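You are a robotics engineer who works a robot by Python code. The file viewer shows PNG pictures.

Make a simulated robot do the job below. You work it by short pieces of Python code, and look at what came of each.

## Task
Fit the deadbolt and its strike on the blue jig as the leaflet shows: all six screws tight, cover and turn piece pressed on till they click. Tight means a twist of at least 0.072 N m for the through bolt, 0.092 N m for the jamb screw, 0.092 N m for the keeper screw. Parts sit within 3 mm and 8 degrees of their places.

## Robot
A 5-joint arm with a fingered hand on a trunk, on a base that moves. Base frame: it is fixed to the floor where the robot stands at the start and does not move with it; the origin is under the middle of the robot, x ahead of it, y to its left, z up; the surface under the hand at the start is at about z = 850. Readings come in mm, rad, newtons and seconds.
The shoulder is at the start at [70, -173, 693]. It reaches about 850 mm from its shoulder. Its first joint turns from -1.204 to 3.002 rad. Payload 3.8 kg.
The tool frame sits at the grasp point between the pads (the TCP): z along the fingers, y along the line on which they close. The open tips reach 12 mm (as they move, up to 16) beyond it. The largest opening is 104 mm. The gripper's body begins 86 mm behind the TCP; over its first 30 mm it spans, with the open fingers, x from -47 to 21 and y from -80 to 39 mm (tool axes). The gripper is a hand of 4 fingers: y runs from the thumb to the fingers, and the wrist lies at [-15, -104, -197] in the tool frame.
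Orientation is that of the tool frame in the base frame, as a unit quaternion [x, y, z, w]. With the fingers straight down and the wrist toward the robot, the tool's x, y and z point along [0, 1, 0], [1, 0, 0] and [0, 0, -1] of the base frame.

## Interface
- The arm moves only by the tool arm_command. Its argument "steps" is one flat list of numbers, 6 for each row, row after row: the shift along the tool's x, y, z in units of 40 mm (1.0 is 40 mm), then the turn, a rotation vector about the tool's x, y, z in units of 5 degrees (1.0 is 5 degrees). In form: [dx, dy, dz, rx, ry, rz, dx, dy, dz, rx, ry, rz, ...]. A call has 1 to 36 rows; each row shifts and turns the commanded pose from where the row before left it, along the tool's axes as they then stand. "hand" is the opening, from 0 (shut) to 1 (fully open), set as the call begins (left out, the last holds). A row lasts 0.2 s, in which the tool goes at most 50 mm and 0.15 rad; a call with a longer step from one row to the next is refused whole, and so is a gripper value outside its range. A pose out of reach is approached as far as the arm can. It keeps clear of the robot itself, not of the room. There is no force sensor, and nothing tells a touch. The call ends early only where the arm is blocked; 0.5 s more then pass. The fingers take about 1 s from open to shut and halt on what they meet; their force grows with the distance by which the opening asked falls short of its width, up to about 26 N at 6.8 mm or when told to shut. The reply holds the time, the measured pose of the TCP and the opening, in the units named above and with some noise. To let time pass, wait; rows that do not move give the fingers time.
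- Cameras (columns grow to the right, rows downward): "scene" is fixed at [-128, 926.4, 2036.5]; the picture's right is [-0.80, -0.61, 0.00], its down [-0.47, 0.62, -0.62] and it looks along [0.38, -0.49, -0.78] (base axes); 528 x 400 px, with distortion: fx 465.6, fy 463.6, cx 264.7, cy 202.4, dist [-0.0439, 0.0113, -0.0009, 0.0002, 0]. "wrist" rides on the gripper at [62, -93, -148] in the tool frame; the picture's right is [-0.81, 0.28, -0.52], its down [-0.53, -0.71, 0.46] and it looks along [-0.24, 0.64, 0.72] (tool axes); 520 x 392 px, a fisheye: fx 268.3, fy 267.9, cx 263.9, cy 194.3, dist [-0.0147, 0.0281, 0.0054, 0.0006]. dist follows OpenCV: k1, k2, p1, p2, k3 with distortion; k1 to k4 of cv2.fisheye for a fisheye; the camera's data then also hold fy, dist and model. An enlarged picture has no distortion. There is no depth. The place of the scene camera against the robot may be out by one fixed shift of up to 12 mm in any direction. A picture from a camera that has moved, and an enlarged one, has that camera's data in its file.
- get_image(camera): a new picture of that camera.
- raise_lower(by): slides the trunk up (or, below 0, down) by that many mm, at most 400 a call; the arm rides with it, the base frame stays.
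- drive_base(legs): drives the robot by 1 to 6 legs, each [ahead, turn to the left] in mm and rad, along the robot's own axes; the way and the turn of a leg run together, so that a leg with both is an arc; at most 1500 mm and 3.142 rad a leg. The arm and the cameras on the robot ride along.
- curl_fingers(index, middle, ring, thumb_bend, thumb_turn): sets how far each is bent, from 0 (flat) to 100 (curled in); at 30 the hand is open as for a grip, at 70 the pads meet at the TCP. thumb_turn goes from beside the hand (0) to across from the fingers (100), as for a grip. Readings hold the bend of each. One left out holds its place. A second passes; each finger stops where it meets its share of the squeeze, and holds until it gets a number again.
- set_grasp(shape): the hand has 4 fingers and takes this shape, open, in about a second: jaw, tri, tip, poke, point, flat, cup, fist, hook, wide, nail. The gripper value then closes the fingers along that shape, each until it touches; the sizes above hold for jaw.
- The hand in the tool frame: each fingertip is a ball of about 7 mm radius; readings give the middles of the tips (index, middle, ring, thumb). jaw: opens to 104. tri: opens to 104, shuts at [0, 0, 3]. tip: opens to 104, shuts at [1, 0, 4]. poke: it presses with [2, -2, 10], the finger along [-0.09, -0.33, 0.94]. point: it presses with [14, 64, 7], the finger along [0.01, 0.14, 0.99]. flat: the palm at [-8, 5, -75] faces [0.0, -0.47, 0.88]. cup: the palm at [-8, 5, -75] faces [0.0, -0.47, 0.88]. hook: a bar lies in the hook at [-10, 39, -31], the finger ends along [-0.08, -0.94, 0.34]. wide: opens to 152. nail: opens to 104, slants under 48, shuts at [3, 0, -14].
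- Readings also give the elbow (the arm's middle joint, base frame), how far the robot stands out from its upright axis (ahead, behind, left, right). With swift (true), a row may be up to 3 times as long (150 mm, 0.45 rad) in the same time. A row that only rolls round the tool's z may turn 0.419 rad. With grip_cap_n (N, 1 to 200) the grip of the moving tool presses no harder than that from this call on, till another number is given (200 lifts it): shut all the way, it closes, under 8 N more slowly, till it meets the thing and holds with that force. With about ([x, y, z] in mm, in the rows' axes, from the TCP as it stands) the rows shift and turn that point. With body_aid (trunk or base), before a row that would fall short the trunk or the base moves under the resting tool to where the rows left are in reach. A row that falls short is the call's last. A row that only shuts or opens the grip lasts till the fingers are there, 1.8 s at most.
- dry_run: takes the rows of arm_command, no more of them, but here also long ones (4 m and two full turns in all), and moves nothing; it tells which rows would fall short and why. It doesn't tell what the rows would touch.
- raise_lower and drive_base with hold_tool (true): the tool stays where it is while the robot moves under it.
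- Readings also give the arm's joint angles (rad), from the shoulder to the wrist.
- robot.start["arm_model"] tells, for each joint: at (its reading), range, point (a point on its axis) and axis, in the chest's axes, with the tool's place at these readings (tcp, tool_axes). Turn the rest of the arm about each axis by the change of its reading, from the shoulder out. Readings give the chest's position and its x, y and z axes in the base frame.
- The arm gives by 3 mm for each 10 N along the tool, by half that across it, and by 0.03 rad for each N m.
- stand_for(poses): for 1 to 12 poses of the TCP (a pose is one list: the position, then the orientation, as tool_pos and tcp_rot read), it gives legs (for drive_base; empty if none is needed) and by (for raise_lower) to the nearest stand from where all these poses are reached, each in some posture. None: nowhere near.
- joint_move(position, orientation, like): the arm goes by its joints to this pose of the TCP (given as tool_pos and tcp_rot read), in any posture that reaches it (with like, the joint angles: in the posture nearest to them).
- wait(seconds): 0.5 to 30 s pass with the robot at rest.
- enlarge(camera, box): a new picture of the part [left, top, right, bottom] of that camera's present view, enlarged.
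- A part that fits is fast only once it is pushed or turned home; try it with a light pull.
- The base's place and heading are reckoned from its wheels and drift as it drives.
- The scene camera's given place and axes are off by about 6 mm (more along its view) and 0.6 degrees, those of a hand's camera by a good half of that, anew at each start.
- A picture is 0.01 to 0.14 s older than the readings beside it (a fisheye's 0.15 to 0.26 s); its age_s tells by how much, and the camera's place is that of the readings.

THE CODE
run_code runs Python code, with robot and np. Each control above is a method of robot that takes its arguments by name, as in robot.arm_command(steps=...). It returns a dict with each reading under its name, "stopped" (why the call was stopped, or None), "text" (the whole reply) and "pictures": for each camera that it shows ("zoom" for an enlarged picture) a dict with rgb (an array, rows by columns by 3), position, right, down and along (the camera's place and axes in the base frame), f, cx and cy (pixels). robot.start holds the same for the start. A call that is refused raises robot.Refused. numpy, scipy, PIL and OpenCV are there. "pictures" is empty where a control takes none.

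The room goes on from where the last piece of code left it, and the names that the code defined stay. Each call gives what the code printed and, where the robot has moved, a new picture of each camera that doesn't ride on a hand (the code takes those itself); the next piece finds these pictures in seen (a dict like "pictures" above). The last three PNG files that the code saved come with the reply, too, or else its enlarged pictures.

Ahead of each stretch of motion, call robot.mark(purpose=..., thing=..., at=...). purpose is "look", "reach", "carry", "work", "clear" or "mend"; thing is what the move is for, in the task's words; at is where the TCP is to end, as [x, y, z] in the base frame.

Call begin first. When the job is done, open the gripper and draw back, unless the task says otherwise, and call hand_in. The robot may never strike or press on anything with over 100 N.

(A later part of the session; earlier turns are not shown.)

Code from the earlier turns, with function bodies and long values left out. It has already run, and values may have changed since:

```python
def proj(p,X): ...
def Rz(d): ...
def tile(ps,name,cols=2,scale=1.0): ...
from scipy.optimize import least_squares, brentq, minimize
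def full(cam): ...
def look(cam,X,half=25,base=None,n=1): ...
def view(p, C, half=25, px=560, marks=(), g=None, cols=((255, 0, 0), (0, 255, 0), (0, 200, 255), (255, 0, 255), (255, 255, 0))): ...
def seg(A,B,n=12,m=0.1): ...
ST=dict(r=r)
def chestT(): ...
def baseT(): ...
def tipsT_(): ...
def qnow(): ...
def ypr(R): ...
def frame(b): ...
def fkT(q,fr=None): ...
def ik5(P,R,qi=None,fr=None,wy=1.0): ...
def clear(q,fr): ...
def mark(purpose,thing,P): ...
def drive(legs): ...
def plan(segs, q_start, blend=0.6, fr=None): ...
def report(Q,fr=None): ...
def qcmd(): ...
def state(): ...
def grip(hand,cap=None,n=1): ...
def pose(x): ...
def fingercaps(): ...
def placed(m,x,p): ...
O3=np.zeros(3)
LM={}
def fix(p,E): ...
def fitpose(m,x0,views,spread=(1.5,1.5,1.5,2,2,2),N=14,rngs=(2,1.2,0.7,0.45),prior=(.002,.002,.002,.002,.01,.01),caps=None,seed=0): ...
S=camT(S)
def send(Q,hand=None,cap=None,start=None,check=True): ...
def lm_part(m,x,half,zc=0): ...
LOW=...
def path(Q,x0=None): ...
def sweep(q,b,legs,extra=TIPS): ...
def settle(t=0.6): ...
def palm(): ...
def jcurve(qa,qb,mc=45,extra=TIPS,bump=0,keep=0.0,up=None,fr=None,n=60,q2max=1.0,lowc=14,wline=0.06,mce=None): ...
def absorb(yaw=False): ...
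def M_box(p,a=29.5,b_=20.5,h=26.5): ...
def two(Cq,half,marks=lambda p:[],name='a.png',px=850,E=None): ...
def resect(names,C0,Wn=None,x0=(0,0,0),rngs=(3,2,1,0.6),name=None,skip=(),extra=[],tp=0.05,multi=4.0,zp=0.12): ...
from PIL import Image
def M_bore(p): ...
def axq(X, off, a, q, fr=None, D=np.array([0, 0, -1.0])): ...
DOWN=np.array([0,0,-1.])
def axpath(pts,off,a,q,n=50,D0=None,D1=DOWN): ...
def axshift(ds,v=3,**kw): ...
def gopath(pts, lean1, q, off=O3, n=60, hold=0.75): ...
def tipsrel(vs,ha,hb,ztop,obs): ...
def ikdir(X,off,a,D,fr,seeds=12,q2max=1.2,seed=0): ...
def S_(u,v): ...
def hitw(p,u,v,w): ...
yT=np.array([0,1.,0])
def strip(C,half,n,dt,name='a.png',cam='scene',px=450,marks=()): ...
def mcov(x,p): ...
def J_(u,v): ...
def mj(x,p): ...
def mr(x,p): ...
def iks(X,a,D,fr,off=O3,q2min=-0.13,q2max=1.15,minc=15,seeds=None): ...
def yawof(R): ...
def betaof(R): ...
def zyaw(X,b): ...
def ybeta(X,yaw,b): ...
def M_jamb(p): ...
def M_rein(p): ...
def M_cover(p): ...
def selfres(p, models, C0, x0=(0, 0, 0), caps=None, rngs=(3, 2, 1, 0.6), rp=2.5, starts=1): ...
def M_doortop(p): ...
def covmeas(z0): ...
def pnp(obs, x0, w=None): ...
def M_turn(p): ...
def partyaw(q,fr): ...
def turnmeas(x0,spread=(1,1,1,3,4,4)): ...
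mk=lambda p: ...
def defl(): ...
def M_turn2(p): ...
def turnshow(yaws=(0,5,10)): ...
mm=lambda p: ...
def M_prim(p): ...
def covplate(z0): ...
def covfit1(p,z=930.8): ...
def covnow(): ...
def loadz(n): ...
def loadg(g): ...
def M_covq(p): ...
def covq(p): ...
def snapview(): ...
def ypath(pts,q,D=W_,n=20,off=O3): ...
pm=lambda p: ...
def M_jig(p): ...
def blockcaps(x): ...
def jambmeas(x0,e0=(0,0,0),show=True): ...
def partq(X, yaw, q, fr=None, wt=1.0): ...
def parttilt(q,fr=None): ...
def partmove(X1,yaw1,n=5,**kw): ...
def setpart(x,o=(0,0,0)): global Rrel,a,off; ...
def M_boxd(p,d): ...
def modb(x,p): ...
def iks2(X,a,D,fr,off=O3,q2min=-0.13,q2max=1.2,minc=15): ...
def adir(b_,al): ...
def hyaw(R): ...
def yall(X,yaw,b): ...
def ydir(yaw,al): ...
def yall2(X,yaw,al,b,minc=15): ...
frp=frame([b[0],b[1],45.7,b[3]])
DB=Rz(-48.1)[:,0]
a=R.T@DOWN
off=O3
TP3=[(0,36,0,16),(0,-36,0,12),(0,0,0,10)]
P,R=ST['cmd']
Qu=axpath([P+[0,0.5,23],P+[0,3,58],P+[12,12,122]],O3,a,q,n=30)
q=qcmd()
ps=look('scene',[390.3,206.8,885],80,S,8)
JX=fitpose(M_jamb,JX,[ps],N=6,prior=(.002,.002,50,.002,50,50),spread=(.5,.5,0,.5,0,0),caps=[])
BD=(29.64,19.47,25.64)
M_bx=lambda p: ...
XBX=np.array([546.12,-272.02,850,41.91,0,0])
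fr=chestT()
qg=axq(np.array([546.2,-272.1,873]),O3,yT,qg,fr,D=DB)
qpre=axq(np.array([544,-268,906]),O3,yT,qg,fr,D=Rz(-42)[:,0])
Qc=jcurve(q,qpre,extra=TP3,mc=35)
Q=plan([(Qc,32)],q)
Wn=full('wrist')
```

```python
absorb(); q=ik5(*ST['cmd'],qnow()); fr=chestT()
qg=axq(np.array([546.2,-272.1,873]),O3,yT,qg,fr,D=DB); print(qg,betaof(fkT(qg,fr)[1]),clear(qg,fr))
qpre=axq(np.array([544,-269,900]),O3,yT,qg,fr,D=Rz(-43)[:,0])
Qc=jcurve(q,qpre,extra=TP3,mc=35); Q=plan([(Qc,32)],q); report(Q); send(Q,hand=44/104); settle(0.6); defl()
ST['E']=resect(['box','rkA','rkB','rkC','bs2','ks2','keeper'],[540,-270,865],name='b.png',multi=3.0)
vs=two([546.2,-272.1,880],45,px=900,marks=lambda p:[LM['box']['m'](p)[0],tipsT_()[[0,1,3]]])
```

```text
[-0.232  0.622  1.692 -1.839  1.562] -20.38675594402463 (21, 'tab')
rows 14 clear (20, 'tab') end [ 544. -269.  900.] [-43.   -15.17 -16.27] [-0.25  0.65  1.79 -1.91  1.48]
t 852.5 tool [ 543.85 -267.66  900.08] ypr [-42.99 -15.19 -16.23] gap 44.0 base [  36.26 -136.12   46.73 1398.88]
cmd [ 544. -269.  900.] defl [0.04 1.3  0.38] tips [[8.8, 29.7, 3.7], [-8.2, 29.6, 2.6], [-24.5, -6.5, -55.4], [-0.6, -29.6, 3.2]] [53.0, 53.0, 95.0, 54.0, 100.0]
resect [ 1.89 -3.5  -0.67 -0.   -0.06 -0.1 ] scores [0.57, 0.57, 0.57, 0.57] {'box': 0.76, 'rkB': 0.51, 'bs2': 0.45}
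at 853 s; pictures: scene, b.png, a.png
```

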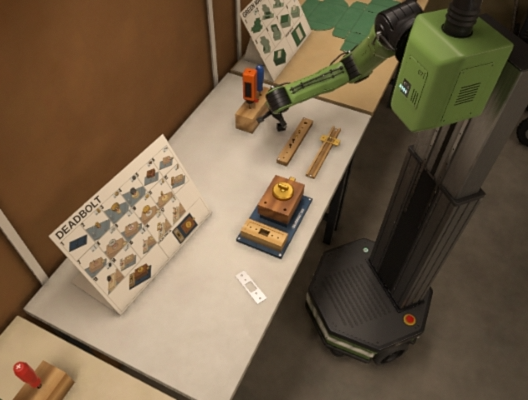

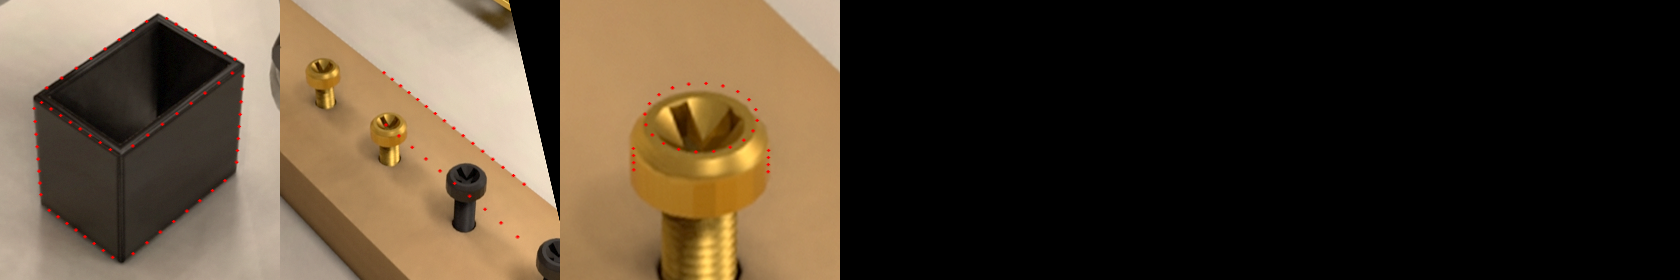

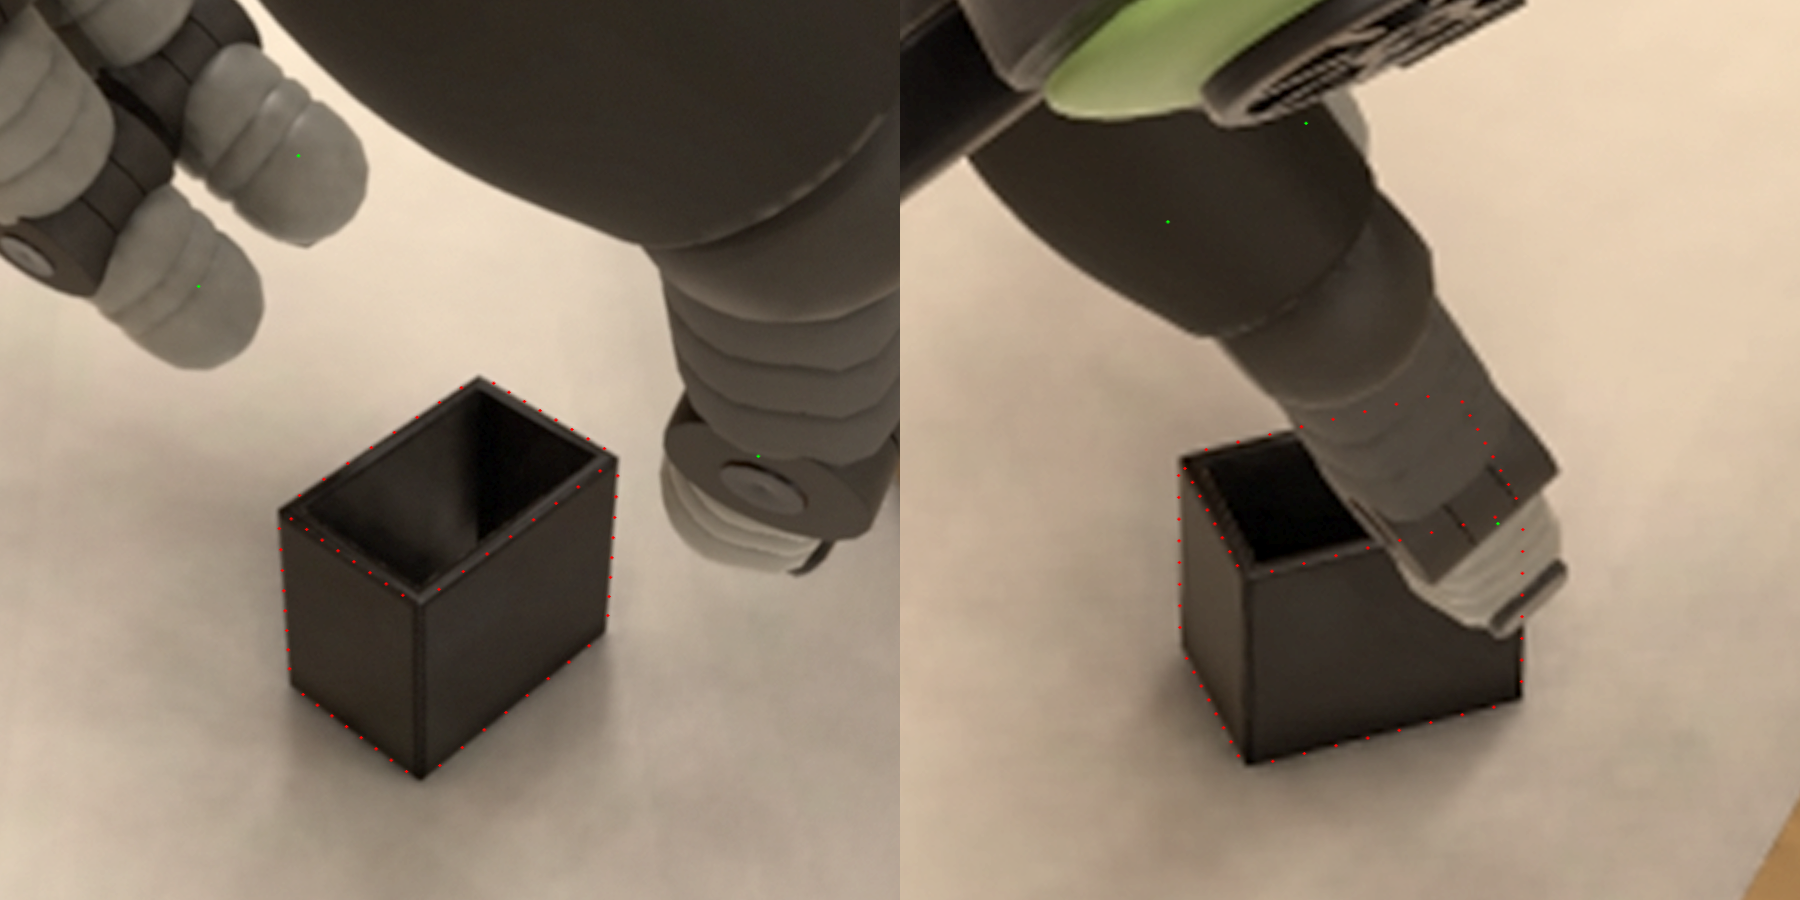

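```python
absorb(); q=ik5(*ST['cmd'],qnow()); fr=chestT(); GP=np.array([0,-1.5,3.3])
qg=axq(np.array([546.1,-272.0,871]),GP,yT,qg,fr,D=DB); print(qg,betaof(fkT(qg,fr)[1]),clear(qg,fr))
Qp=[q+(qg-q)*t for t in np.linspace(0,1,11)[1:]]; Q=plan([(Qp,10)],q); path(Q); send(Q); settle(0.5)
vs=two([546.2,-272.1,868],35,px=900,marks=lambda p:[LM['box']['m'](p)[0],tipsT_()[[0,1,3]]])
```

```text
[-0.207  0.626  1.658 -1.857  1.525] -22.522049358762985 (16, 'tab')
[[ 543.7 -267.   894.9  -44.1  -15.4  -16.     0.6]
 [ 545.5 -268.8  887.4  -45.6  -15.7  -15.5    0.6]
 [ 547.  -270.7  880.   -47.   -16.1  -15.     0.6]
 [ 548.  -272.3  874.   -48.1  -16.3  -14.7    0.6]]
t 854.3 tool [ 547.44 -273.    874.35] ypr [-47.81 -16.35 -14.67] gap 44.0 base [  34.37 -132.62   46.73 1399.55]
at 855 s; pictures: scene, a.png
```

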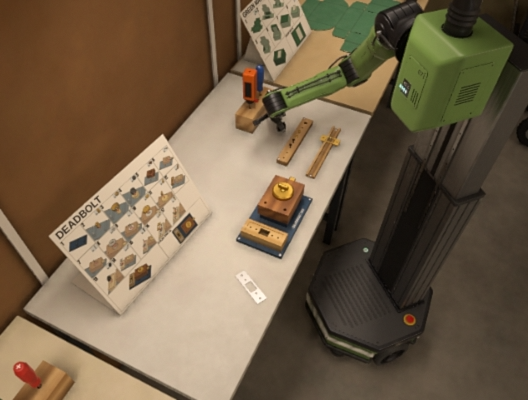

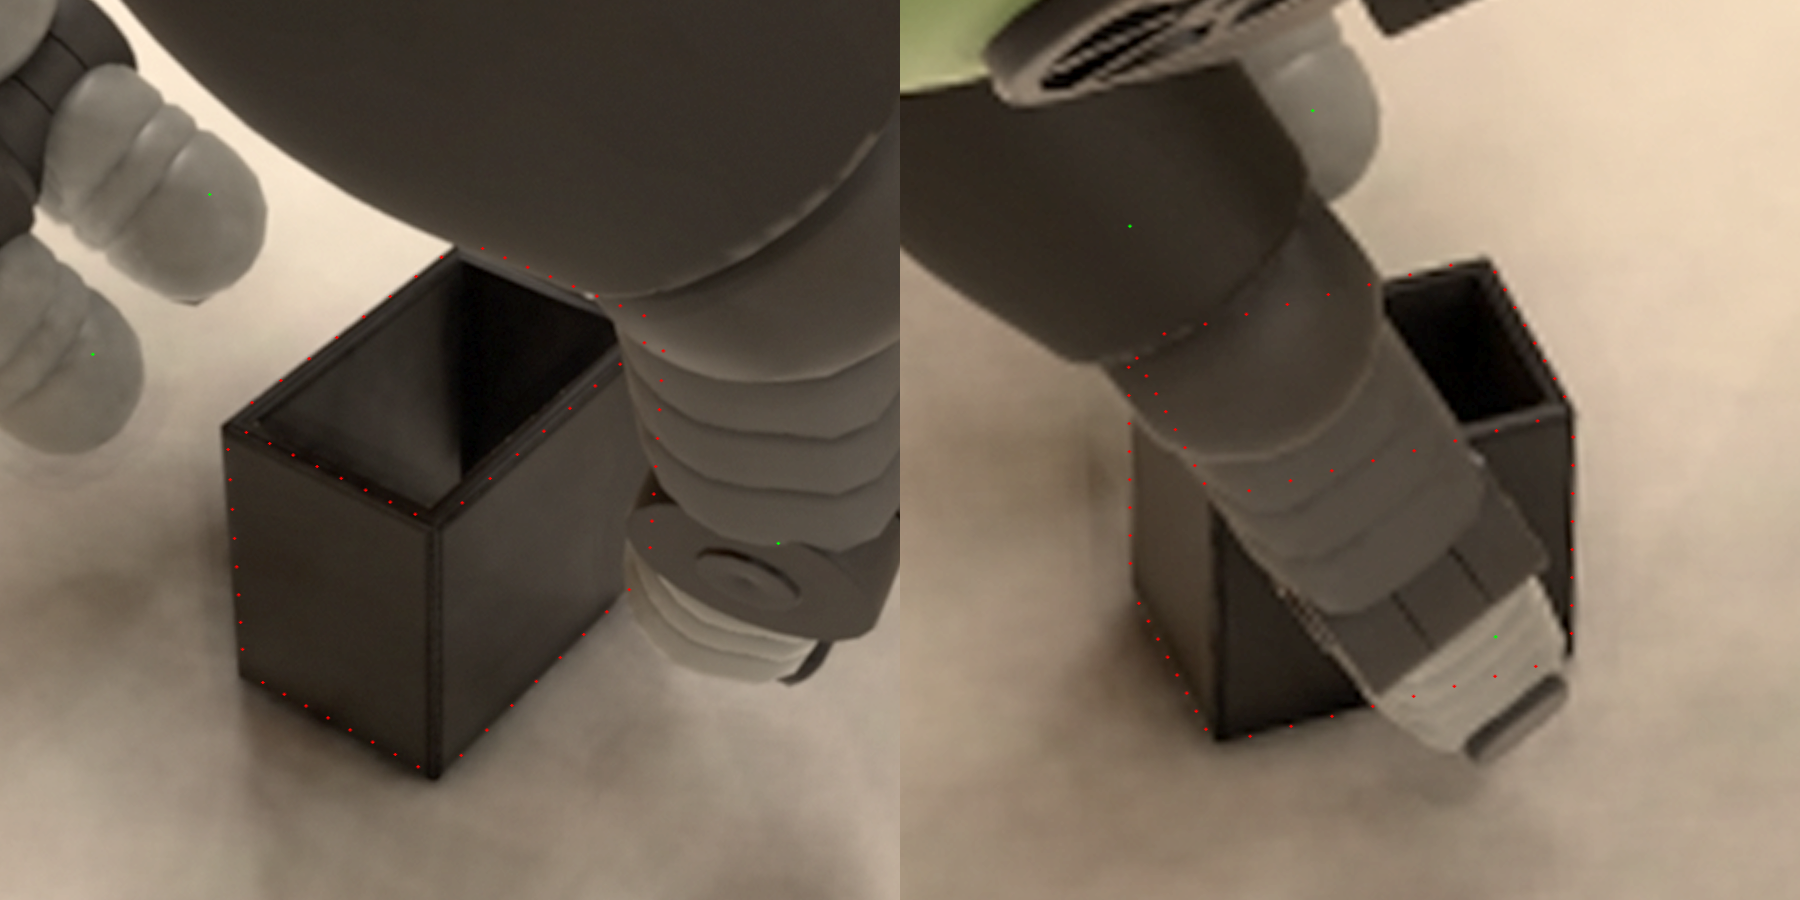

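```python
q=ik5(*ST['cmd'],qnow()); q1=axq(np.array([546.1,-272.0,869.3]),GP,yT,q,fr,D=DB); send(np.array([q1]),hand=0,cap=4); grip(0,n=1); settle(0.6); defl()
pw=look('wrist',[546.2,-272.1,865],40,None,3); ps=look('scene',[546.2,-272.1,865],30,S,8); pwf=fix(pw,ST['E'])
xb=fitpose(M_bx,XBX,[pwf,ps],N=12,spread=(1,1,.5,3,2,2))
tile([view(p,[546.2,-272.1,866],30,900,marks=[ST['mod'](p)[0]]) for p in (pwf,ps)],'a.png',2)
```

```text
t 855.5 tool [ 547.66 -272.44  873.75] ypr [-47.86 -15.86 -14.42] gap 33.7 base [  34.25 -132.7    46.73 1399.55]
t 856.5 tool [ 546.5  -271.08  872.65] ypr [-47.86 -15.99 -14.34] gap 16.7 base [  34.17 -132.58   46.73 1399.55]
[[9.3, 16.2, 3.8], [-9.0, 16.3, 3.2], [-25.5, -7.3, -57.3], [-0.7, -15.7, 2.5]] [63.0, 63.0, 96.0, 64.0, 100.0]
cmd [ 548.1  -272.29  872.33] defl [-1.63  1.11  0.12] tips [[7.3, 16.2, 3.9], [-7.6, 16.3, 4.1], [-25.5, -6.8, -61.8], [-0.1, -14.4, 2.7]] [63.0, 63.0, 99.0, 64.0, 100.0]
  score 0.454 [ 548.93 -276.86  846.71   40.17    2.93    1.7 ]
  score 0.450 [ 549.03 -276.72  846.52   41.44    3.9     1.95]
  score 0.420 [ 548.9  -276.18  846.23   42.5     5.38    2.41]
at 857 s; pictures: scene, a.png
```

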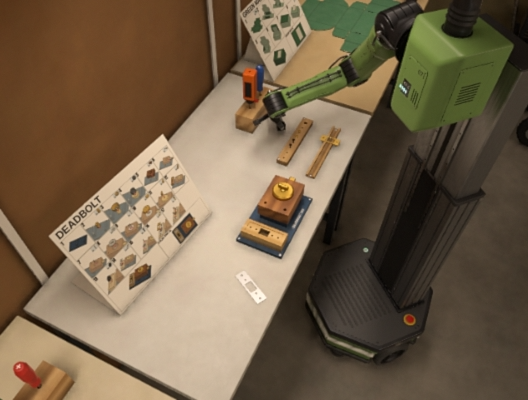

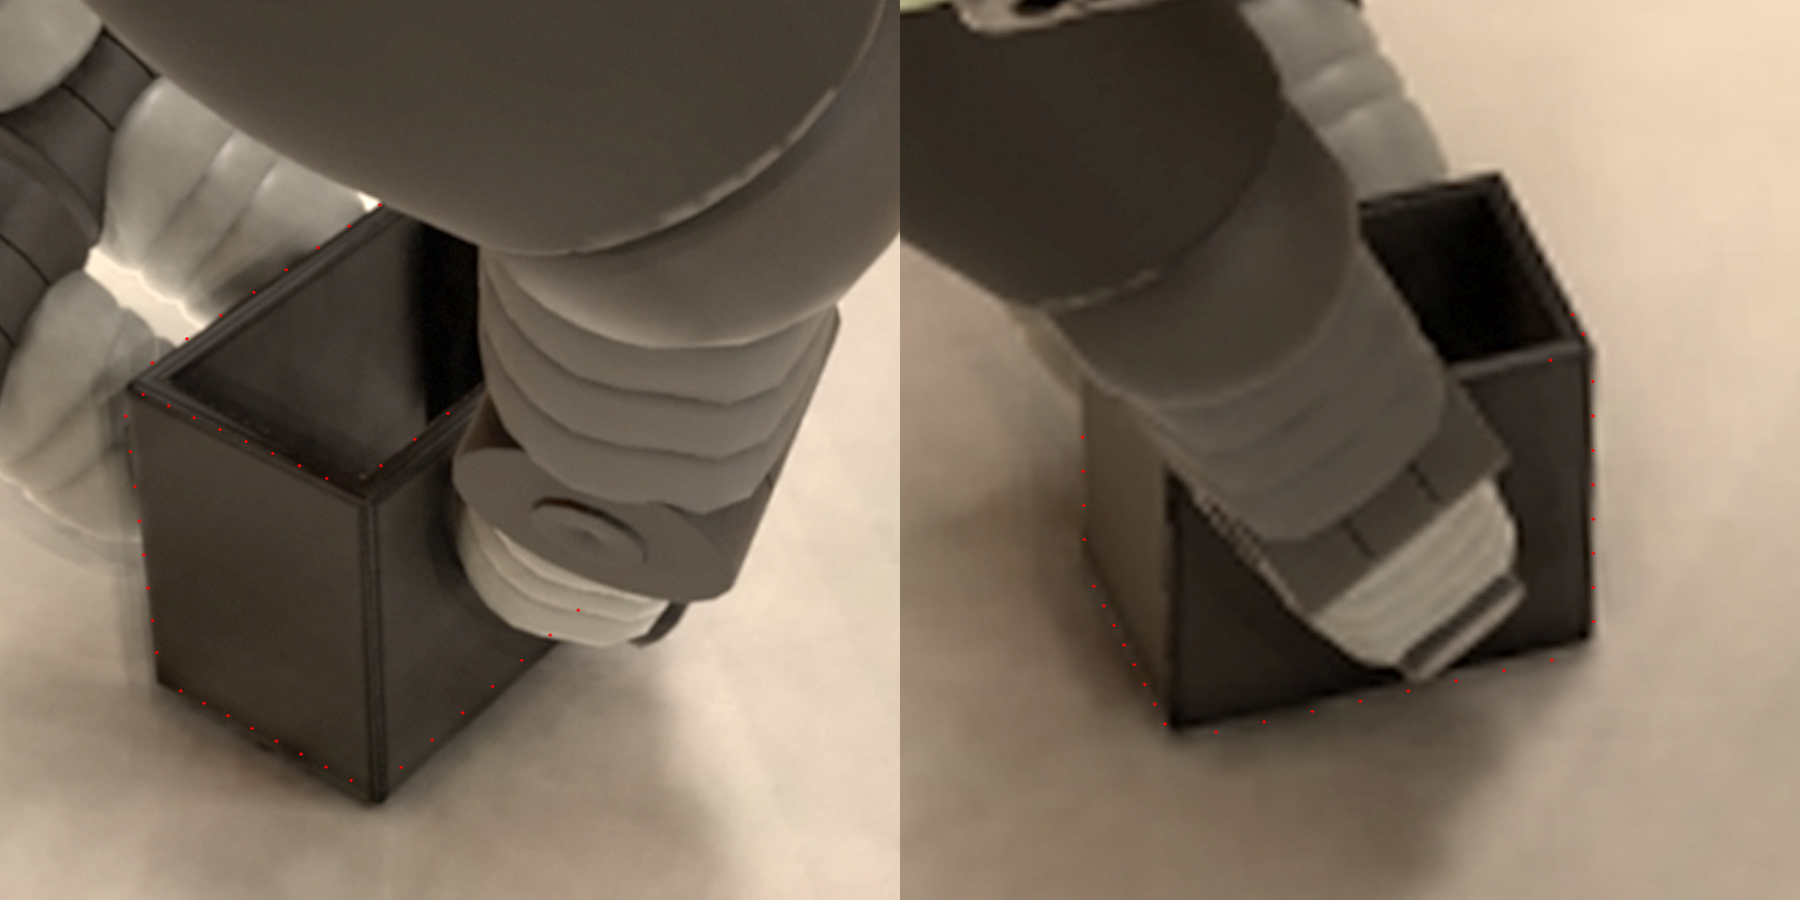

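```python
del LOW['box']; P,R=ST['cmd']; q=ik5(P,R,qnow()); xb=np.array([547.6,-274,850,40,0,0]); setpart(xb); b=baseT()
PK=np.array([390.3,206.65,892.])
for th in (70,75,80,85,90):
    fr_=frame([b[0],b[1],th,b[3]]); s=iks(PK,a,DOWN,fr_,off=off)[0]; print(th,s.round(2),round(partyaw(s,fr_),1))
```

```text
70 [-0.18  0.11  2.   -1.09 -0.43] 178.7
75 [-0.24  0.23  2.04 -1.08 -0.26] 178.4
80 [-0.32  0.36  2.07 -1.06 -0.08] 178.5
85 [-0.41  0.49  2.09 -1.03  0.11] 179.7
90 [-0.54  0.66  2.11 -0.95  0.3 ] -176.6
at 857 s; pictures: none, as the robot has not moved
```

```python
fr_=frame([b[0],b[1],85,b[3]]); qf=iks(PK+[0,0,8],a,DOWN,fr_,off=off)[0]; qt=axq(PK+[0,0,100],off,a,qf,fr_); print(qt,fkT(qt)[0])
BXS=[(0,30,-10,16),(0,-28,-10,12),tuple(off*0.6)+(20,)]
q1=axq(np.array([543,-268,905]),GP,yT,q,D=Rz(-42)[:,0])
Qa=[q+(q1-q)*t for t in np.linspace(0,1,9)[1:]]; Qc=jcurve(q1,qt,extra=BXS,mc=40,bump=10)
Q=plan([(Qa,14),(Qc,36)],q); report(Q); print(np.array([np.r_[fkT(q_)[0],ypr(fkT(q_)[1]),clear(q_,fr)[0]] for q_ in Q]).round(0))
sweep(qt,b,[(0,85-b[2])],extra=BXS)
```

```text
[-0.293  0.575  2.374 -1.507  0.291] [ 522.136  -86.182 1014.262]
rows 19 clear (15, 'tab') end [ 522.1  -86.2 1014.3] [ 41.75  14.34 -16.08] [-0.29  0.57  2.37 -1.51  0.29]
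[[ 548. -271.  881.  -47.  -16.  -15.   15.]
 [ 547. -270.  893.  -45.  -16.  -17.   15.]
 [ 546. -268.  904.  -42.  -16.  -18.   17.]
 [ 545. -262.  912.  -39.  -16.  -18.   20.]
 [ 544. -252.  920.  -34.  -15.  -19.   22.]
 [ 543. -240.  928.  -28.  -14.  -20.   22.]
 [ 542. -228.  937.  -22.  -13.  -20.   24.]
 [ 541. -216.  945.  -16.  -12.  -21.   31.]
 [ 539. -204.  953.  -10.  -10.  -21.   40.]
 [ 538. -191.  961.   -4.   -8.  -22.   53.]
 [ 536. -179.  969.    2.   -6.  -22.   67.]
 [ 534. -166.  976.    8.   -3.  -22.   82.]
 [ 532. -153.  983.   14.   -1.  -21.   97.]
 [ 530. -140.  990.   20.    2.  -21.  113.]
 [ 528. -127.  997.   26.    5.  -20.  130.]
 [ 526. -113. 1003.   31.    8.  -19.  147.]
 [ 524. -100. 1009.   37.   11.  -18.  163.]
 [ 523.  -90. 1013.   40.   13.  -17.  175.]
 [ 522.  -86. 1014.   42.   14.  -16.  180.]]
sweep (126, 'leaflet2') low 28 end [  34.3 -132.6   85.  1399.6]
at 857 s; pictures: none, as the robot has not moved
```

```python
mark('carry','dust box',PK+[0,0,12]); send(Q); drive([(0,85.8-baseT()[2])]); q=qcmd(); state()
Qp=axpath([PK+[0,1,50],PK+[0,0,8]],off,a,q,n=30); Q=plan([(Qp,26)],q); report(Q); print(partyaw(Q[-1],None)); send(Q); settle(0.7); defl()
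def boxcaps(x):
    C,Rp=pose(x); return [(C+Rp@[s*7,0,6],C+Rp@[s*7,0,19],13) for s in (-1,1)]
def M_jtop(p):
    X,Tn=LM['jamb']['m'](p); k=X[:,2]>885; return X[k],Tn[k]
def boxmeas(x0,e0=(0,0,0),sp=(1.2,1.2,1.2,2,2,2)):
    ps=look('scene',[390.3,206.8,903],38,S,8); pw=look('wrist',[388,206.8,898],62,None,3)
    pwf,E=selfres(pw,[M_jtop],[390,207,892],e0,caps=fingercaps()+palm()[:2]+boxcaps(x0),starts=10); ST['E']=E
    x=fitpose(M_bx,x0,[ps,pwf],N=20,spread=sp,caps=fingercaps()+palm()[:2])
    tile([view(p,[390.3,206.8,902],36,950,marks=[ST['mod'](p)[0],M_jtop(p)[0]]) for p in (pwf,ps)],'a.png',2); return x,pwf,ps
x,pwf,ps=boxmeas(np.r_[PK+[0,0,8],180,0,0],sp=(2,2,2,3,3,3))
```

```text
t 861.3 tool [ 522.02  -88.09 1014.35] ypr [ 41.81  14.43 -16.01] gap 15.8 base [  34.17 -132.58   46.73 1399.55]
base [  34.467 -132.639   85.002 1399.552]
t 863.5 tool [ 389.04  206.51 1015.65] ypr [80.04 21.19 -3.62] gap 14.0 base [  34.47 -132.64   85.   1399.55]
rows 5 clear (117, 'table') end [388.8 205.7 922.3] [90.99 21.55  0.37] [-0.41  0.5   2.12 -1.06  0.13]
179.0916226877231
t 864.9 tool [387.53 204.06 922.05] ypr [91.03 21.49  0.34] gap 14.0 base [  34.41 -132.42   84.93 1399.55]
cmd [388.8  205.69 922.33] defl [-1.44 -1.49  0.12] tips [[7.3, 16.2, 3.9], [-9.1, 15.3, 3.0], [-24.7, -6.4, -61.8], [0.0, -16.2, 4.1]] [64.0, 64.0, 100.0, 66.0, 100.0]
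selfres [-1.21  0.76  0.61 -0.    0.03 -0.4 ] score 0.75 n 115
  score 0.482 [394.03 207.75 895.4  183.99  -2.42   4.26]
  score 0.482 [394.21 207.66 895.47 183.07  -2.32   3.79]
  score 0.473 [393.69 207.35 895.93 183.06  -2.15   4.23]
at 866 s; pictures: scene, a.png
```

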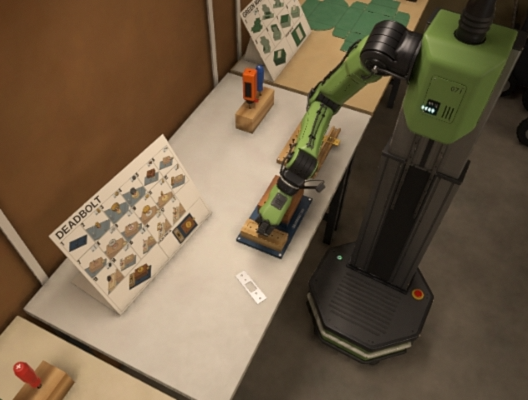

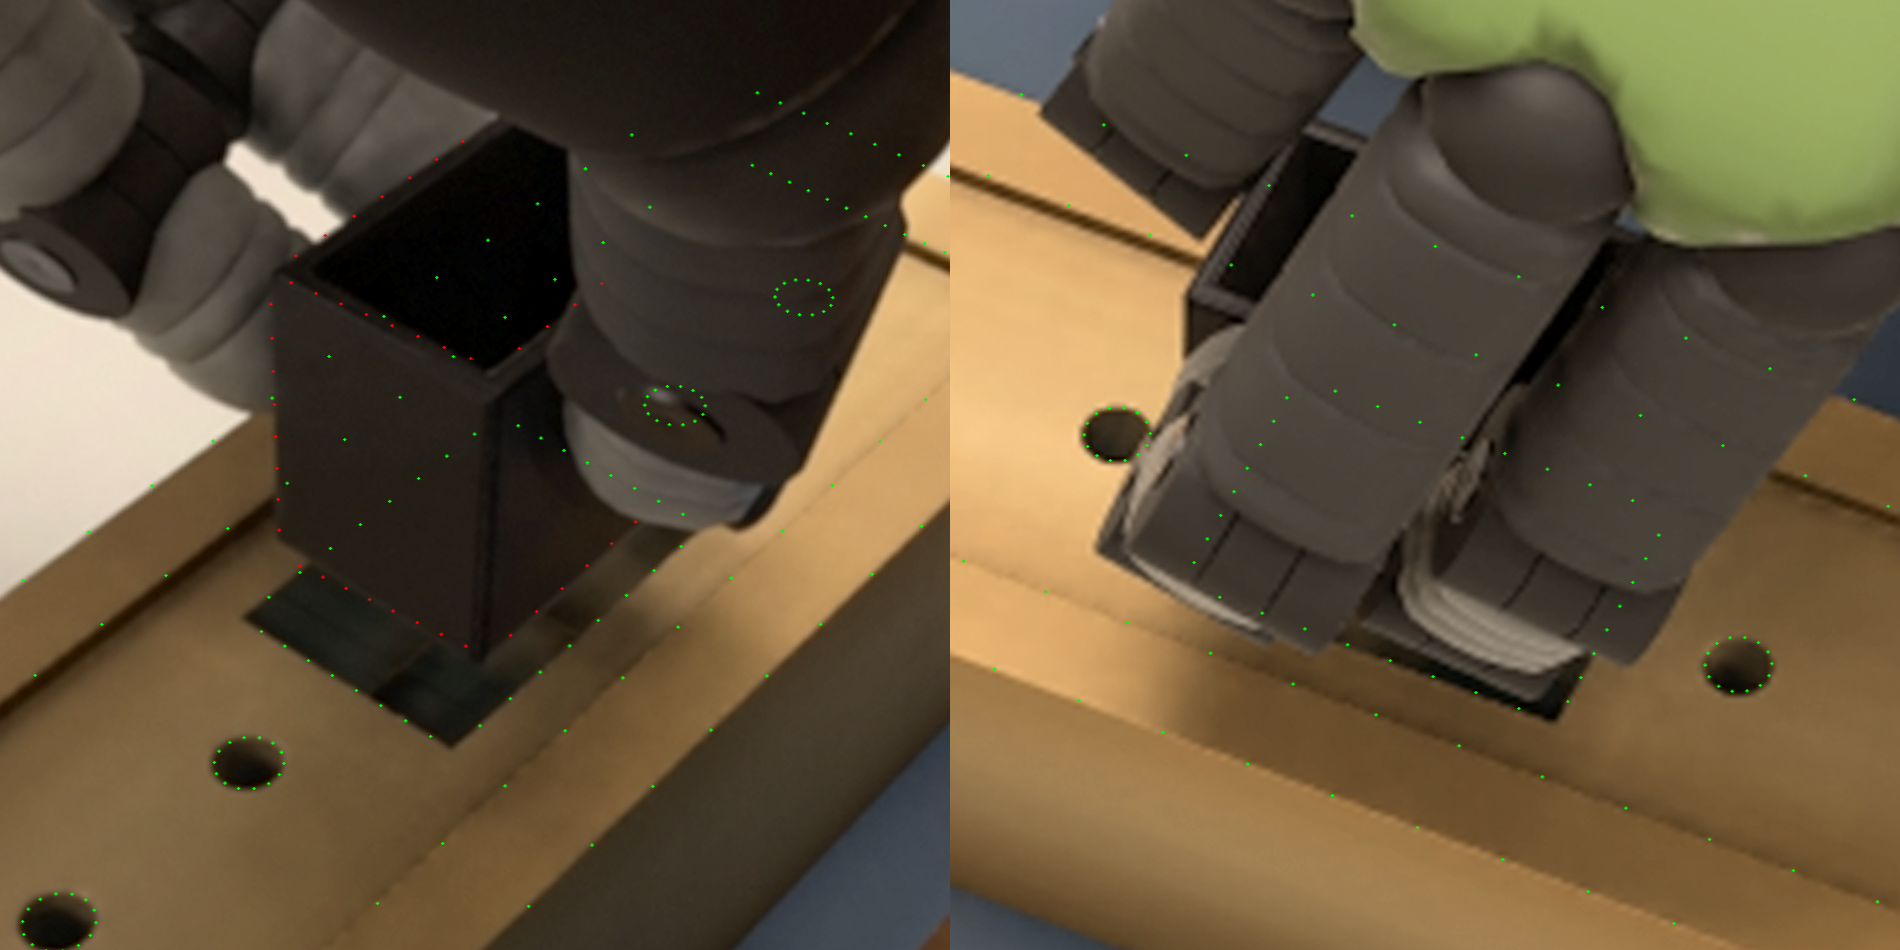

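```python
def gam(v,g=0.55): o=dict(v); o['rgb']=np.clip(255*(v['rgb']/255.)**g,0,255).astype(np.uint8); return o
VW=view(pwf,[388,206.8,906],26,950); VS=view(ps,[392,206.8,912],26,950); tile([gam(VW),gam(VS)],'a.png',2)
```

```text
at 866 s; pictures: a.png
```

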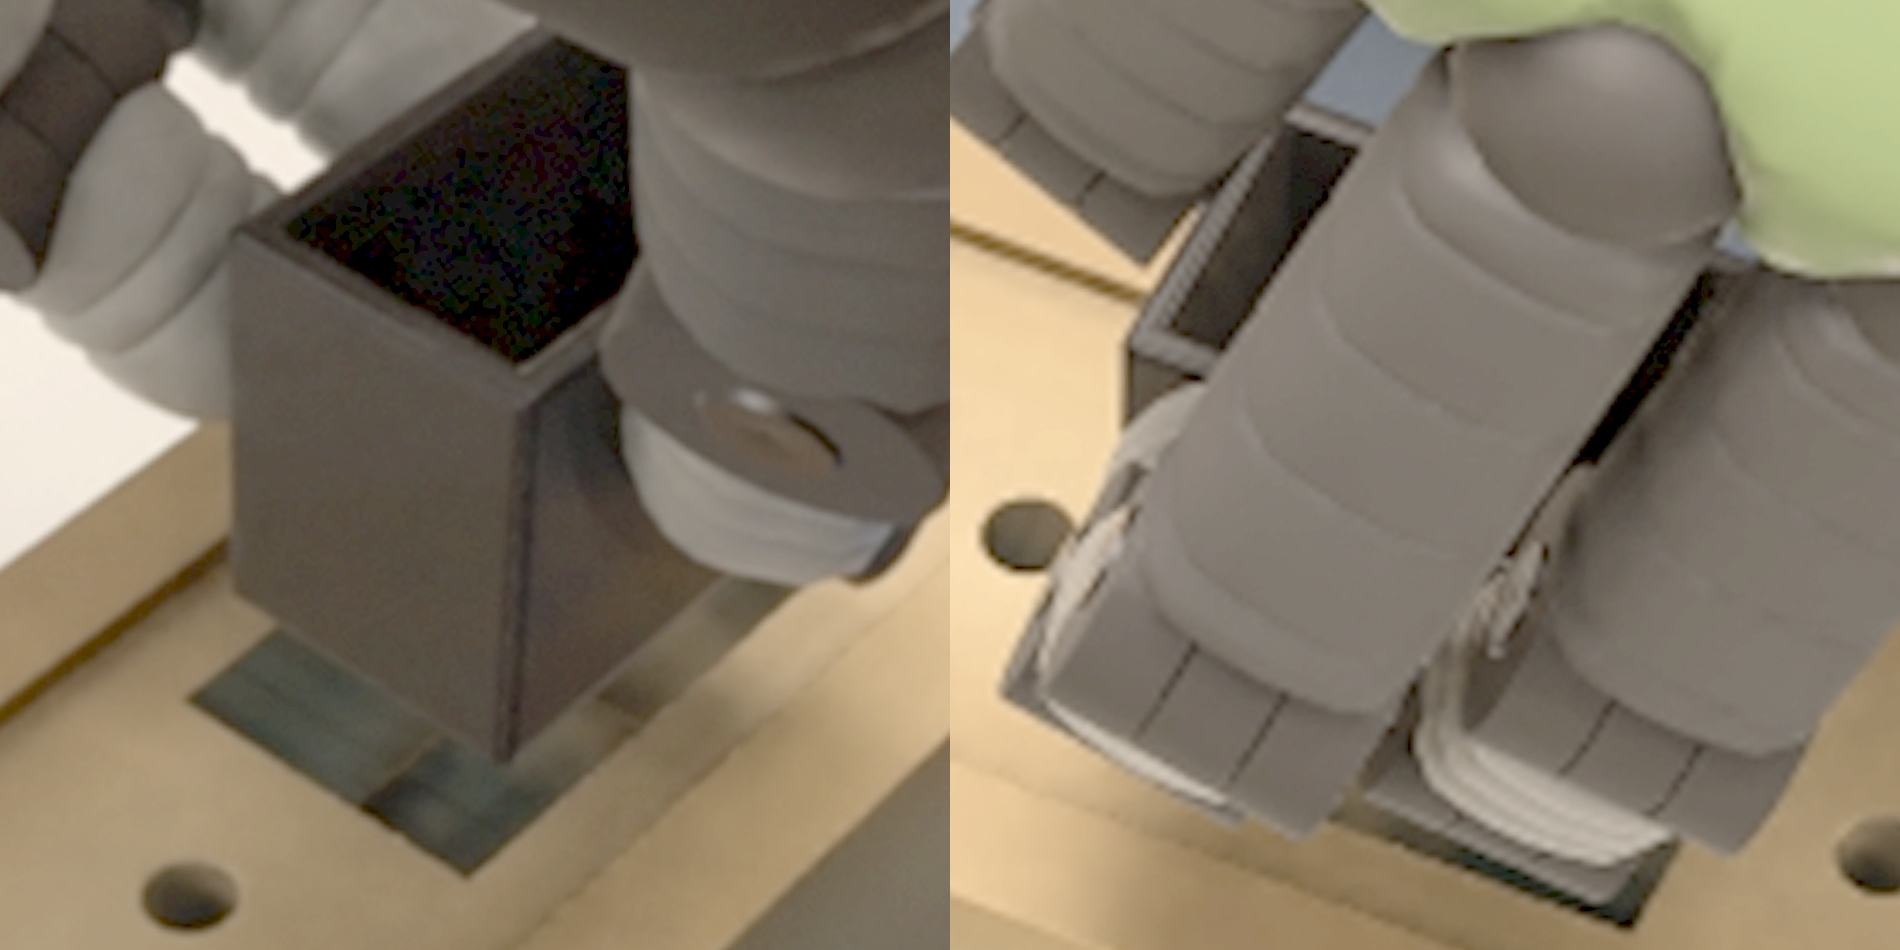

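```python
def pnpl(obs,lines,x0):
    def f(x):
        C,R=pose(x); o=[(proj(p,C+R@np.array(m,float))[0]-uv)*np.linalg.norm(C-p['position'])/p['f'] for p,m,uv in obs]
        for p,m0,m1,uv in lines:
            A_,B_=proj(p,np.array([C+R@np.array(m0,float),C+R@np.array(m1,float)])); d=(B_-A_)/np.linalg.norm(B_-A_); e=np.array(uv)-A_
            o.append([(d[0]*e[1]-d[1]*e[0])*np.linalg.norm(C-p['position'])/p['f']])
        return np.concatenate(o)
    s=least_squares(f,np.array(x0,float),loss='soft_l1',f_scale=0.3); print('pnp',s.x.round(2),'res',f(s.x).round(1)); return s.x
l_,w_,h_=BD[0]/2,BD[1]/2,BD[2]
x=pnpl([(VW,[-l_,w_,h_],(228,232)),(VW,[-l_,-w_,h_],(520,408)),(VW,[-l_,w_,0],(233,592)),(VW,[-l_,-w_,0],(504,768)),(VS,[l_,w_,h_],(170,348)),(VS,[l_,-w_,h_],(343,100))],
  [(VW,[-l_,w_,h_],[l_,w_,h_],(545,28)),(VW,[-l_,-w_,0],[l_,-w_,0],(720,580)),(VS,[l_,-w_,h_],[-l_,-w_,h_],(785,260))],[391,207,899,0,0,0])
def boxw(x):
    C,Rp=pose(x); c=[[i*l_,j*w_,k] for k in (0,h_) for i,j in ((1,1),(1,-1),(-1,-1),(-1,1))]; c=[C+Rp@np.array(k) for k in c]
    return np.vstack([seg(c[i],c[j],8)[0] for i,j in ((0,1),(1,2),(2,3),(3,0),(4,5),(5,6),(6,7),(7,4),(0,4),(1,5),(2,6),(3,7))])
tile([gam(view(pwf,[388,206.8,906],26,950,marks=[boxw(x)])),gam(view(ps,[392,206.8,912],26,950,marks=[boxw(x)]))],'a.png',2)
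```

```text
pnp [391.89 205.51 899.    -0.26   2.34   0.48] res [-0.1  0.1  0.  -0.  -0.2  0.2 -0.3  0.2 -0.1 -0.3 -1.3 -0.5  0.3 -0.2 -0. ]
at 866 s; pictures: a.png
```

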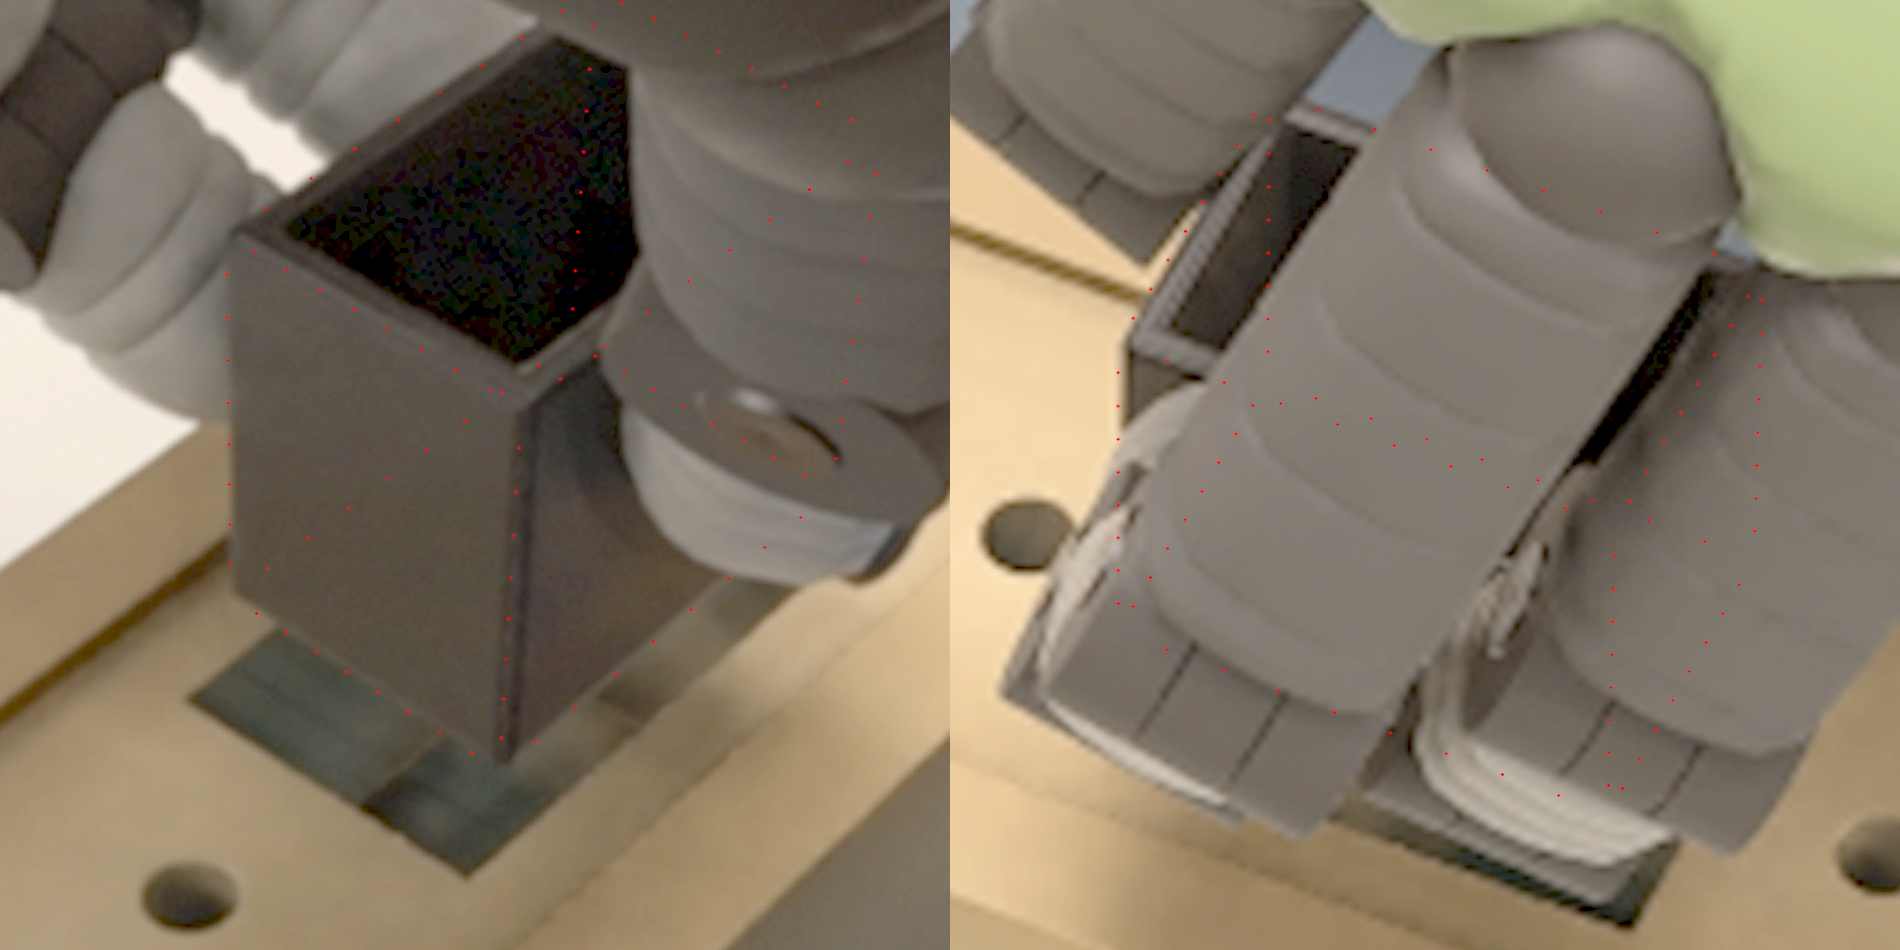

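```python
x=pnpl([(VW,[-l_,w_,h_],(228,232)),(VW,[-l_,-w_,h_],(520,408)),(VW,[-l_,w_,0],(233,592)),(VW,[-l_,-w_,0],(504,768)),(VS,[l_,w_,h_],(170,348))],
  [(VW,[-l_,w_,h_],[l_,w_,h_],(545,28)),(VW,[-l_,-w_,0],[l_,-w_,0],(720,580)),(VS,[l_,-w_,h_],[-l_,-w_,h_],(785,260)),(VS,[l_,-w_,h_],[-l_,-w_,h_],(350,98)),(VS,[l_,w_,h_],[l_,-w_,h_],(250,212))],[391,207,899,0,0,0])
absorb(); setpart(x); partmove(PK+[0,0,2.0],0,n=4); settle(0.7); defl()
def boxviews():
    ps=look('scene',[390.3,206.8,903],38,S,8); pw=look('wrist',[388,206.8,898],62,None,3)
    pwf,E=selfres(pw,[M_jtop],[390,207,892],ST['E'][1][:3],caps=fingercaps()+palm()[:2]+boxcaps(np.r_[PK+[0,0,2],0,0,0]),starts=10); ST['E']=E; return pwf,ps
pwf,ps=boxviews(); xt=np.r_[PK+[0,0,2],0,0,0]
VW=view(pwf,[388,206.8,902],26,950,marks=[boxw(xt)]); VS=view(ps,[392,206.8,908],26,950,marks=[boxw(xt)]); tile([gam(VW),gam(VS)],'a.png',2)
```

```text
pnp [391.98 205.45 899.09  -0.25   2.27   0.27] res [-0.1  0.1  0.1 -0.  -0.1  0.2 -0.2  0.1 -0.1 -0.4  0.4 -0.2  0.  -0.1  0.2]
tilt [-0.41 -0.15]
t 866.8 tool [388.82 206.74 916.14] ypr [91.64 22.1  -1.41] gap 13.3 base [  35.36 -132.93   84.93 1398.94]
cmd [388.06 206.95 916.61] defl [ 0.8  -0.52 -0.57] tips [[7.3, 16.2, 3.9], [-9.1, 15.3, 3.0], [-24.7, -6.4, -61.8], [0.0, -16.2, 4.1]] [63.0, 64.0, 100.0, 66.0, 100.0]
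selfres [ 0.96 -0.94 -0.73  0.    0.04 -0.39] score 0.7 n 107
at 867 s; pictures: scene, a.png
```

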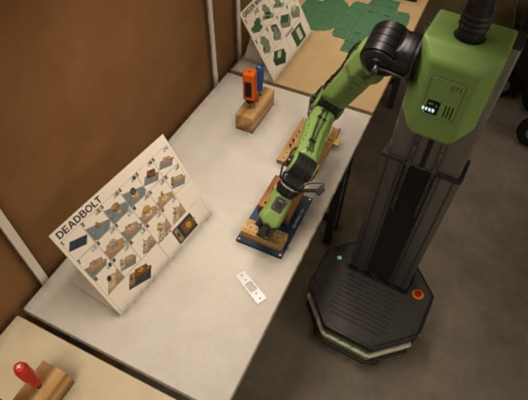

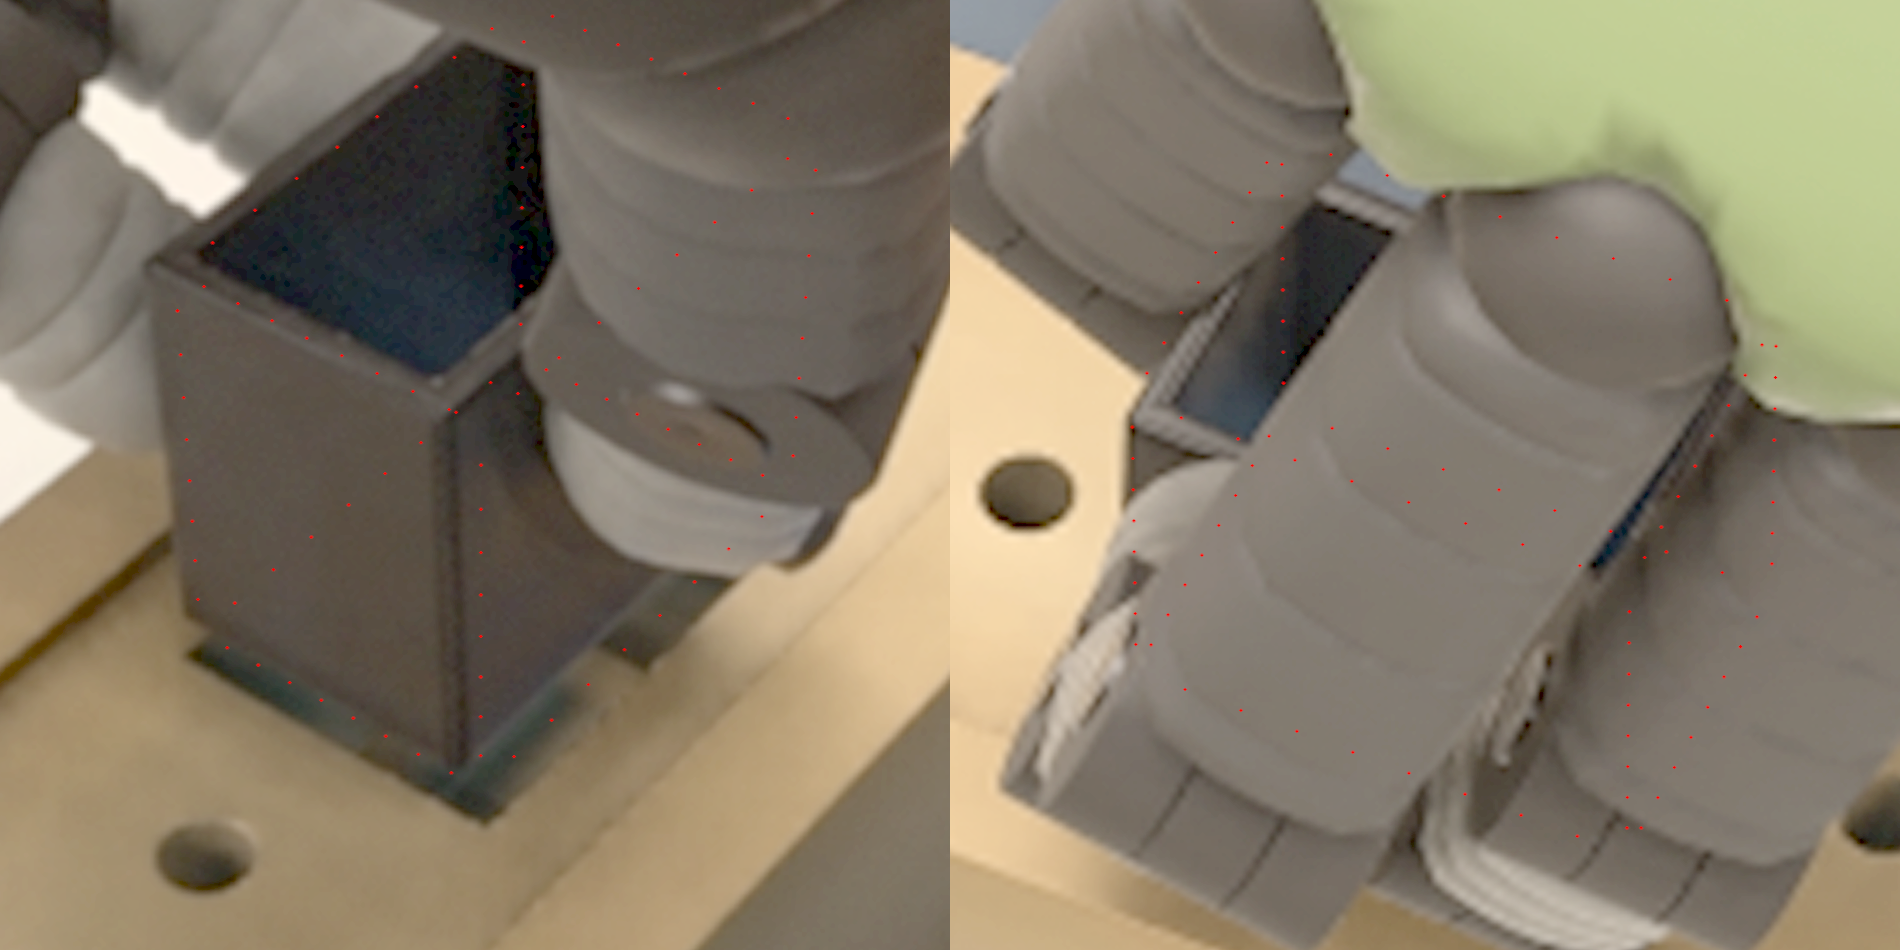

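```python
x=pnpl([(VW,[-l_,w_,h_],(143,263)),(VW,[-l_,-w_,h_],(443,418)),(VW,[-l_,w_,0],(184,614)),(VW,[-l_,-w_,0],(455,777)),(VS,[l_,w_,h_],(178,424))],
  [(VW,[-l_,w_,h_],[l_,w_,h_],(445,34)),(VW,[-l_,-w_,0],[l_,-w_,0],(660,578)),(VS,[l_,-w_,h_],[-l_,-w_,h_],(390,178)),(VS,[l_,-w_,h_],[-l_,-w_,h_],(470,208)),(VS,[l_,w_,h_],[l_,-w_,h_],(250,305))],[391,207,894,0,0,0])
```

```text
pnp [390.31 208.11 894.19  -0.57  -0.46  -1.2 ] res [-0.1  0.1 -0.  -0.  -0.3  0.4  0.  -0.  -0.1 -0.3  0.1 -0.1  0.  -0.   0.4]
at 867 s; pictures: none, as the robot has not moved
```

```python
setpart(x); partmove(PK+[0,0,1.0],0,n=3); settle(0.7); defl()
pwf,ps=boxviews(); xt=np.r_[PK+[0,0,1],0,0,0]
VW=view(pwf,[388,206.8,902],26,950,marks=[boxw(xt)]); VS=view(ps,[392,206.8,908],26,950,marks=[boxw(xt)]); tile([gam(VW),gam(VS)],'a.png',2)
```

```text
tilt [-1.06 -0.44]
t 868.6 tool [387.46 204.57 916.84] ypr [92.22 22.06 -0.39] gap 13.3 base [  35.58 -133.38   84.93 1398.94]
cmd [388.12 205.12 915.4 ] defl [-0.46 -0.59  1.24] tips [[9.2, 15.4, 3.9], [-9.1, 15.3, 3.0], [-24.7, -6.4, -61.8], [0.0, -16.2, 4.1]] [63.0, 64.0, 100.0, 66.0, 100.0]
selfres [ 1.74 -0.24 -0.6  -0.    0.03 -0.29] score 0.69 n 103
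at 869 s; pictures: scene, a.png
```

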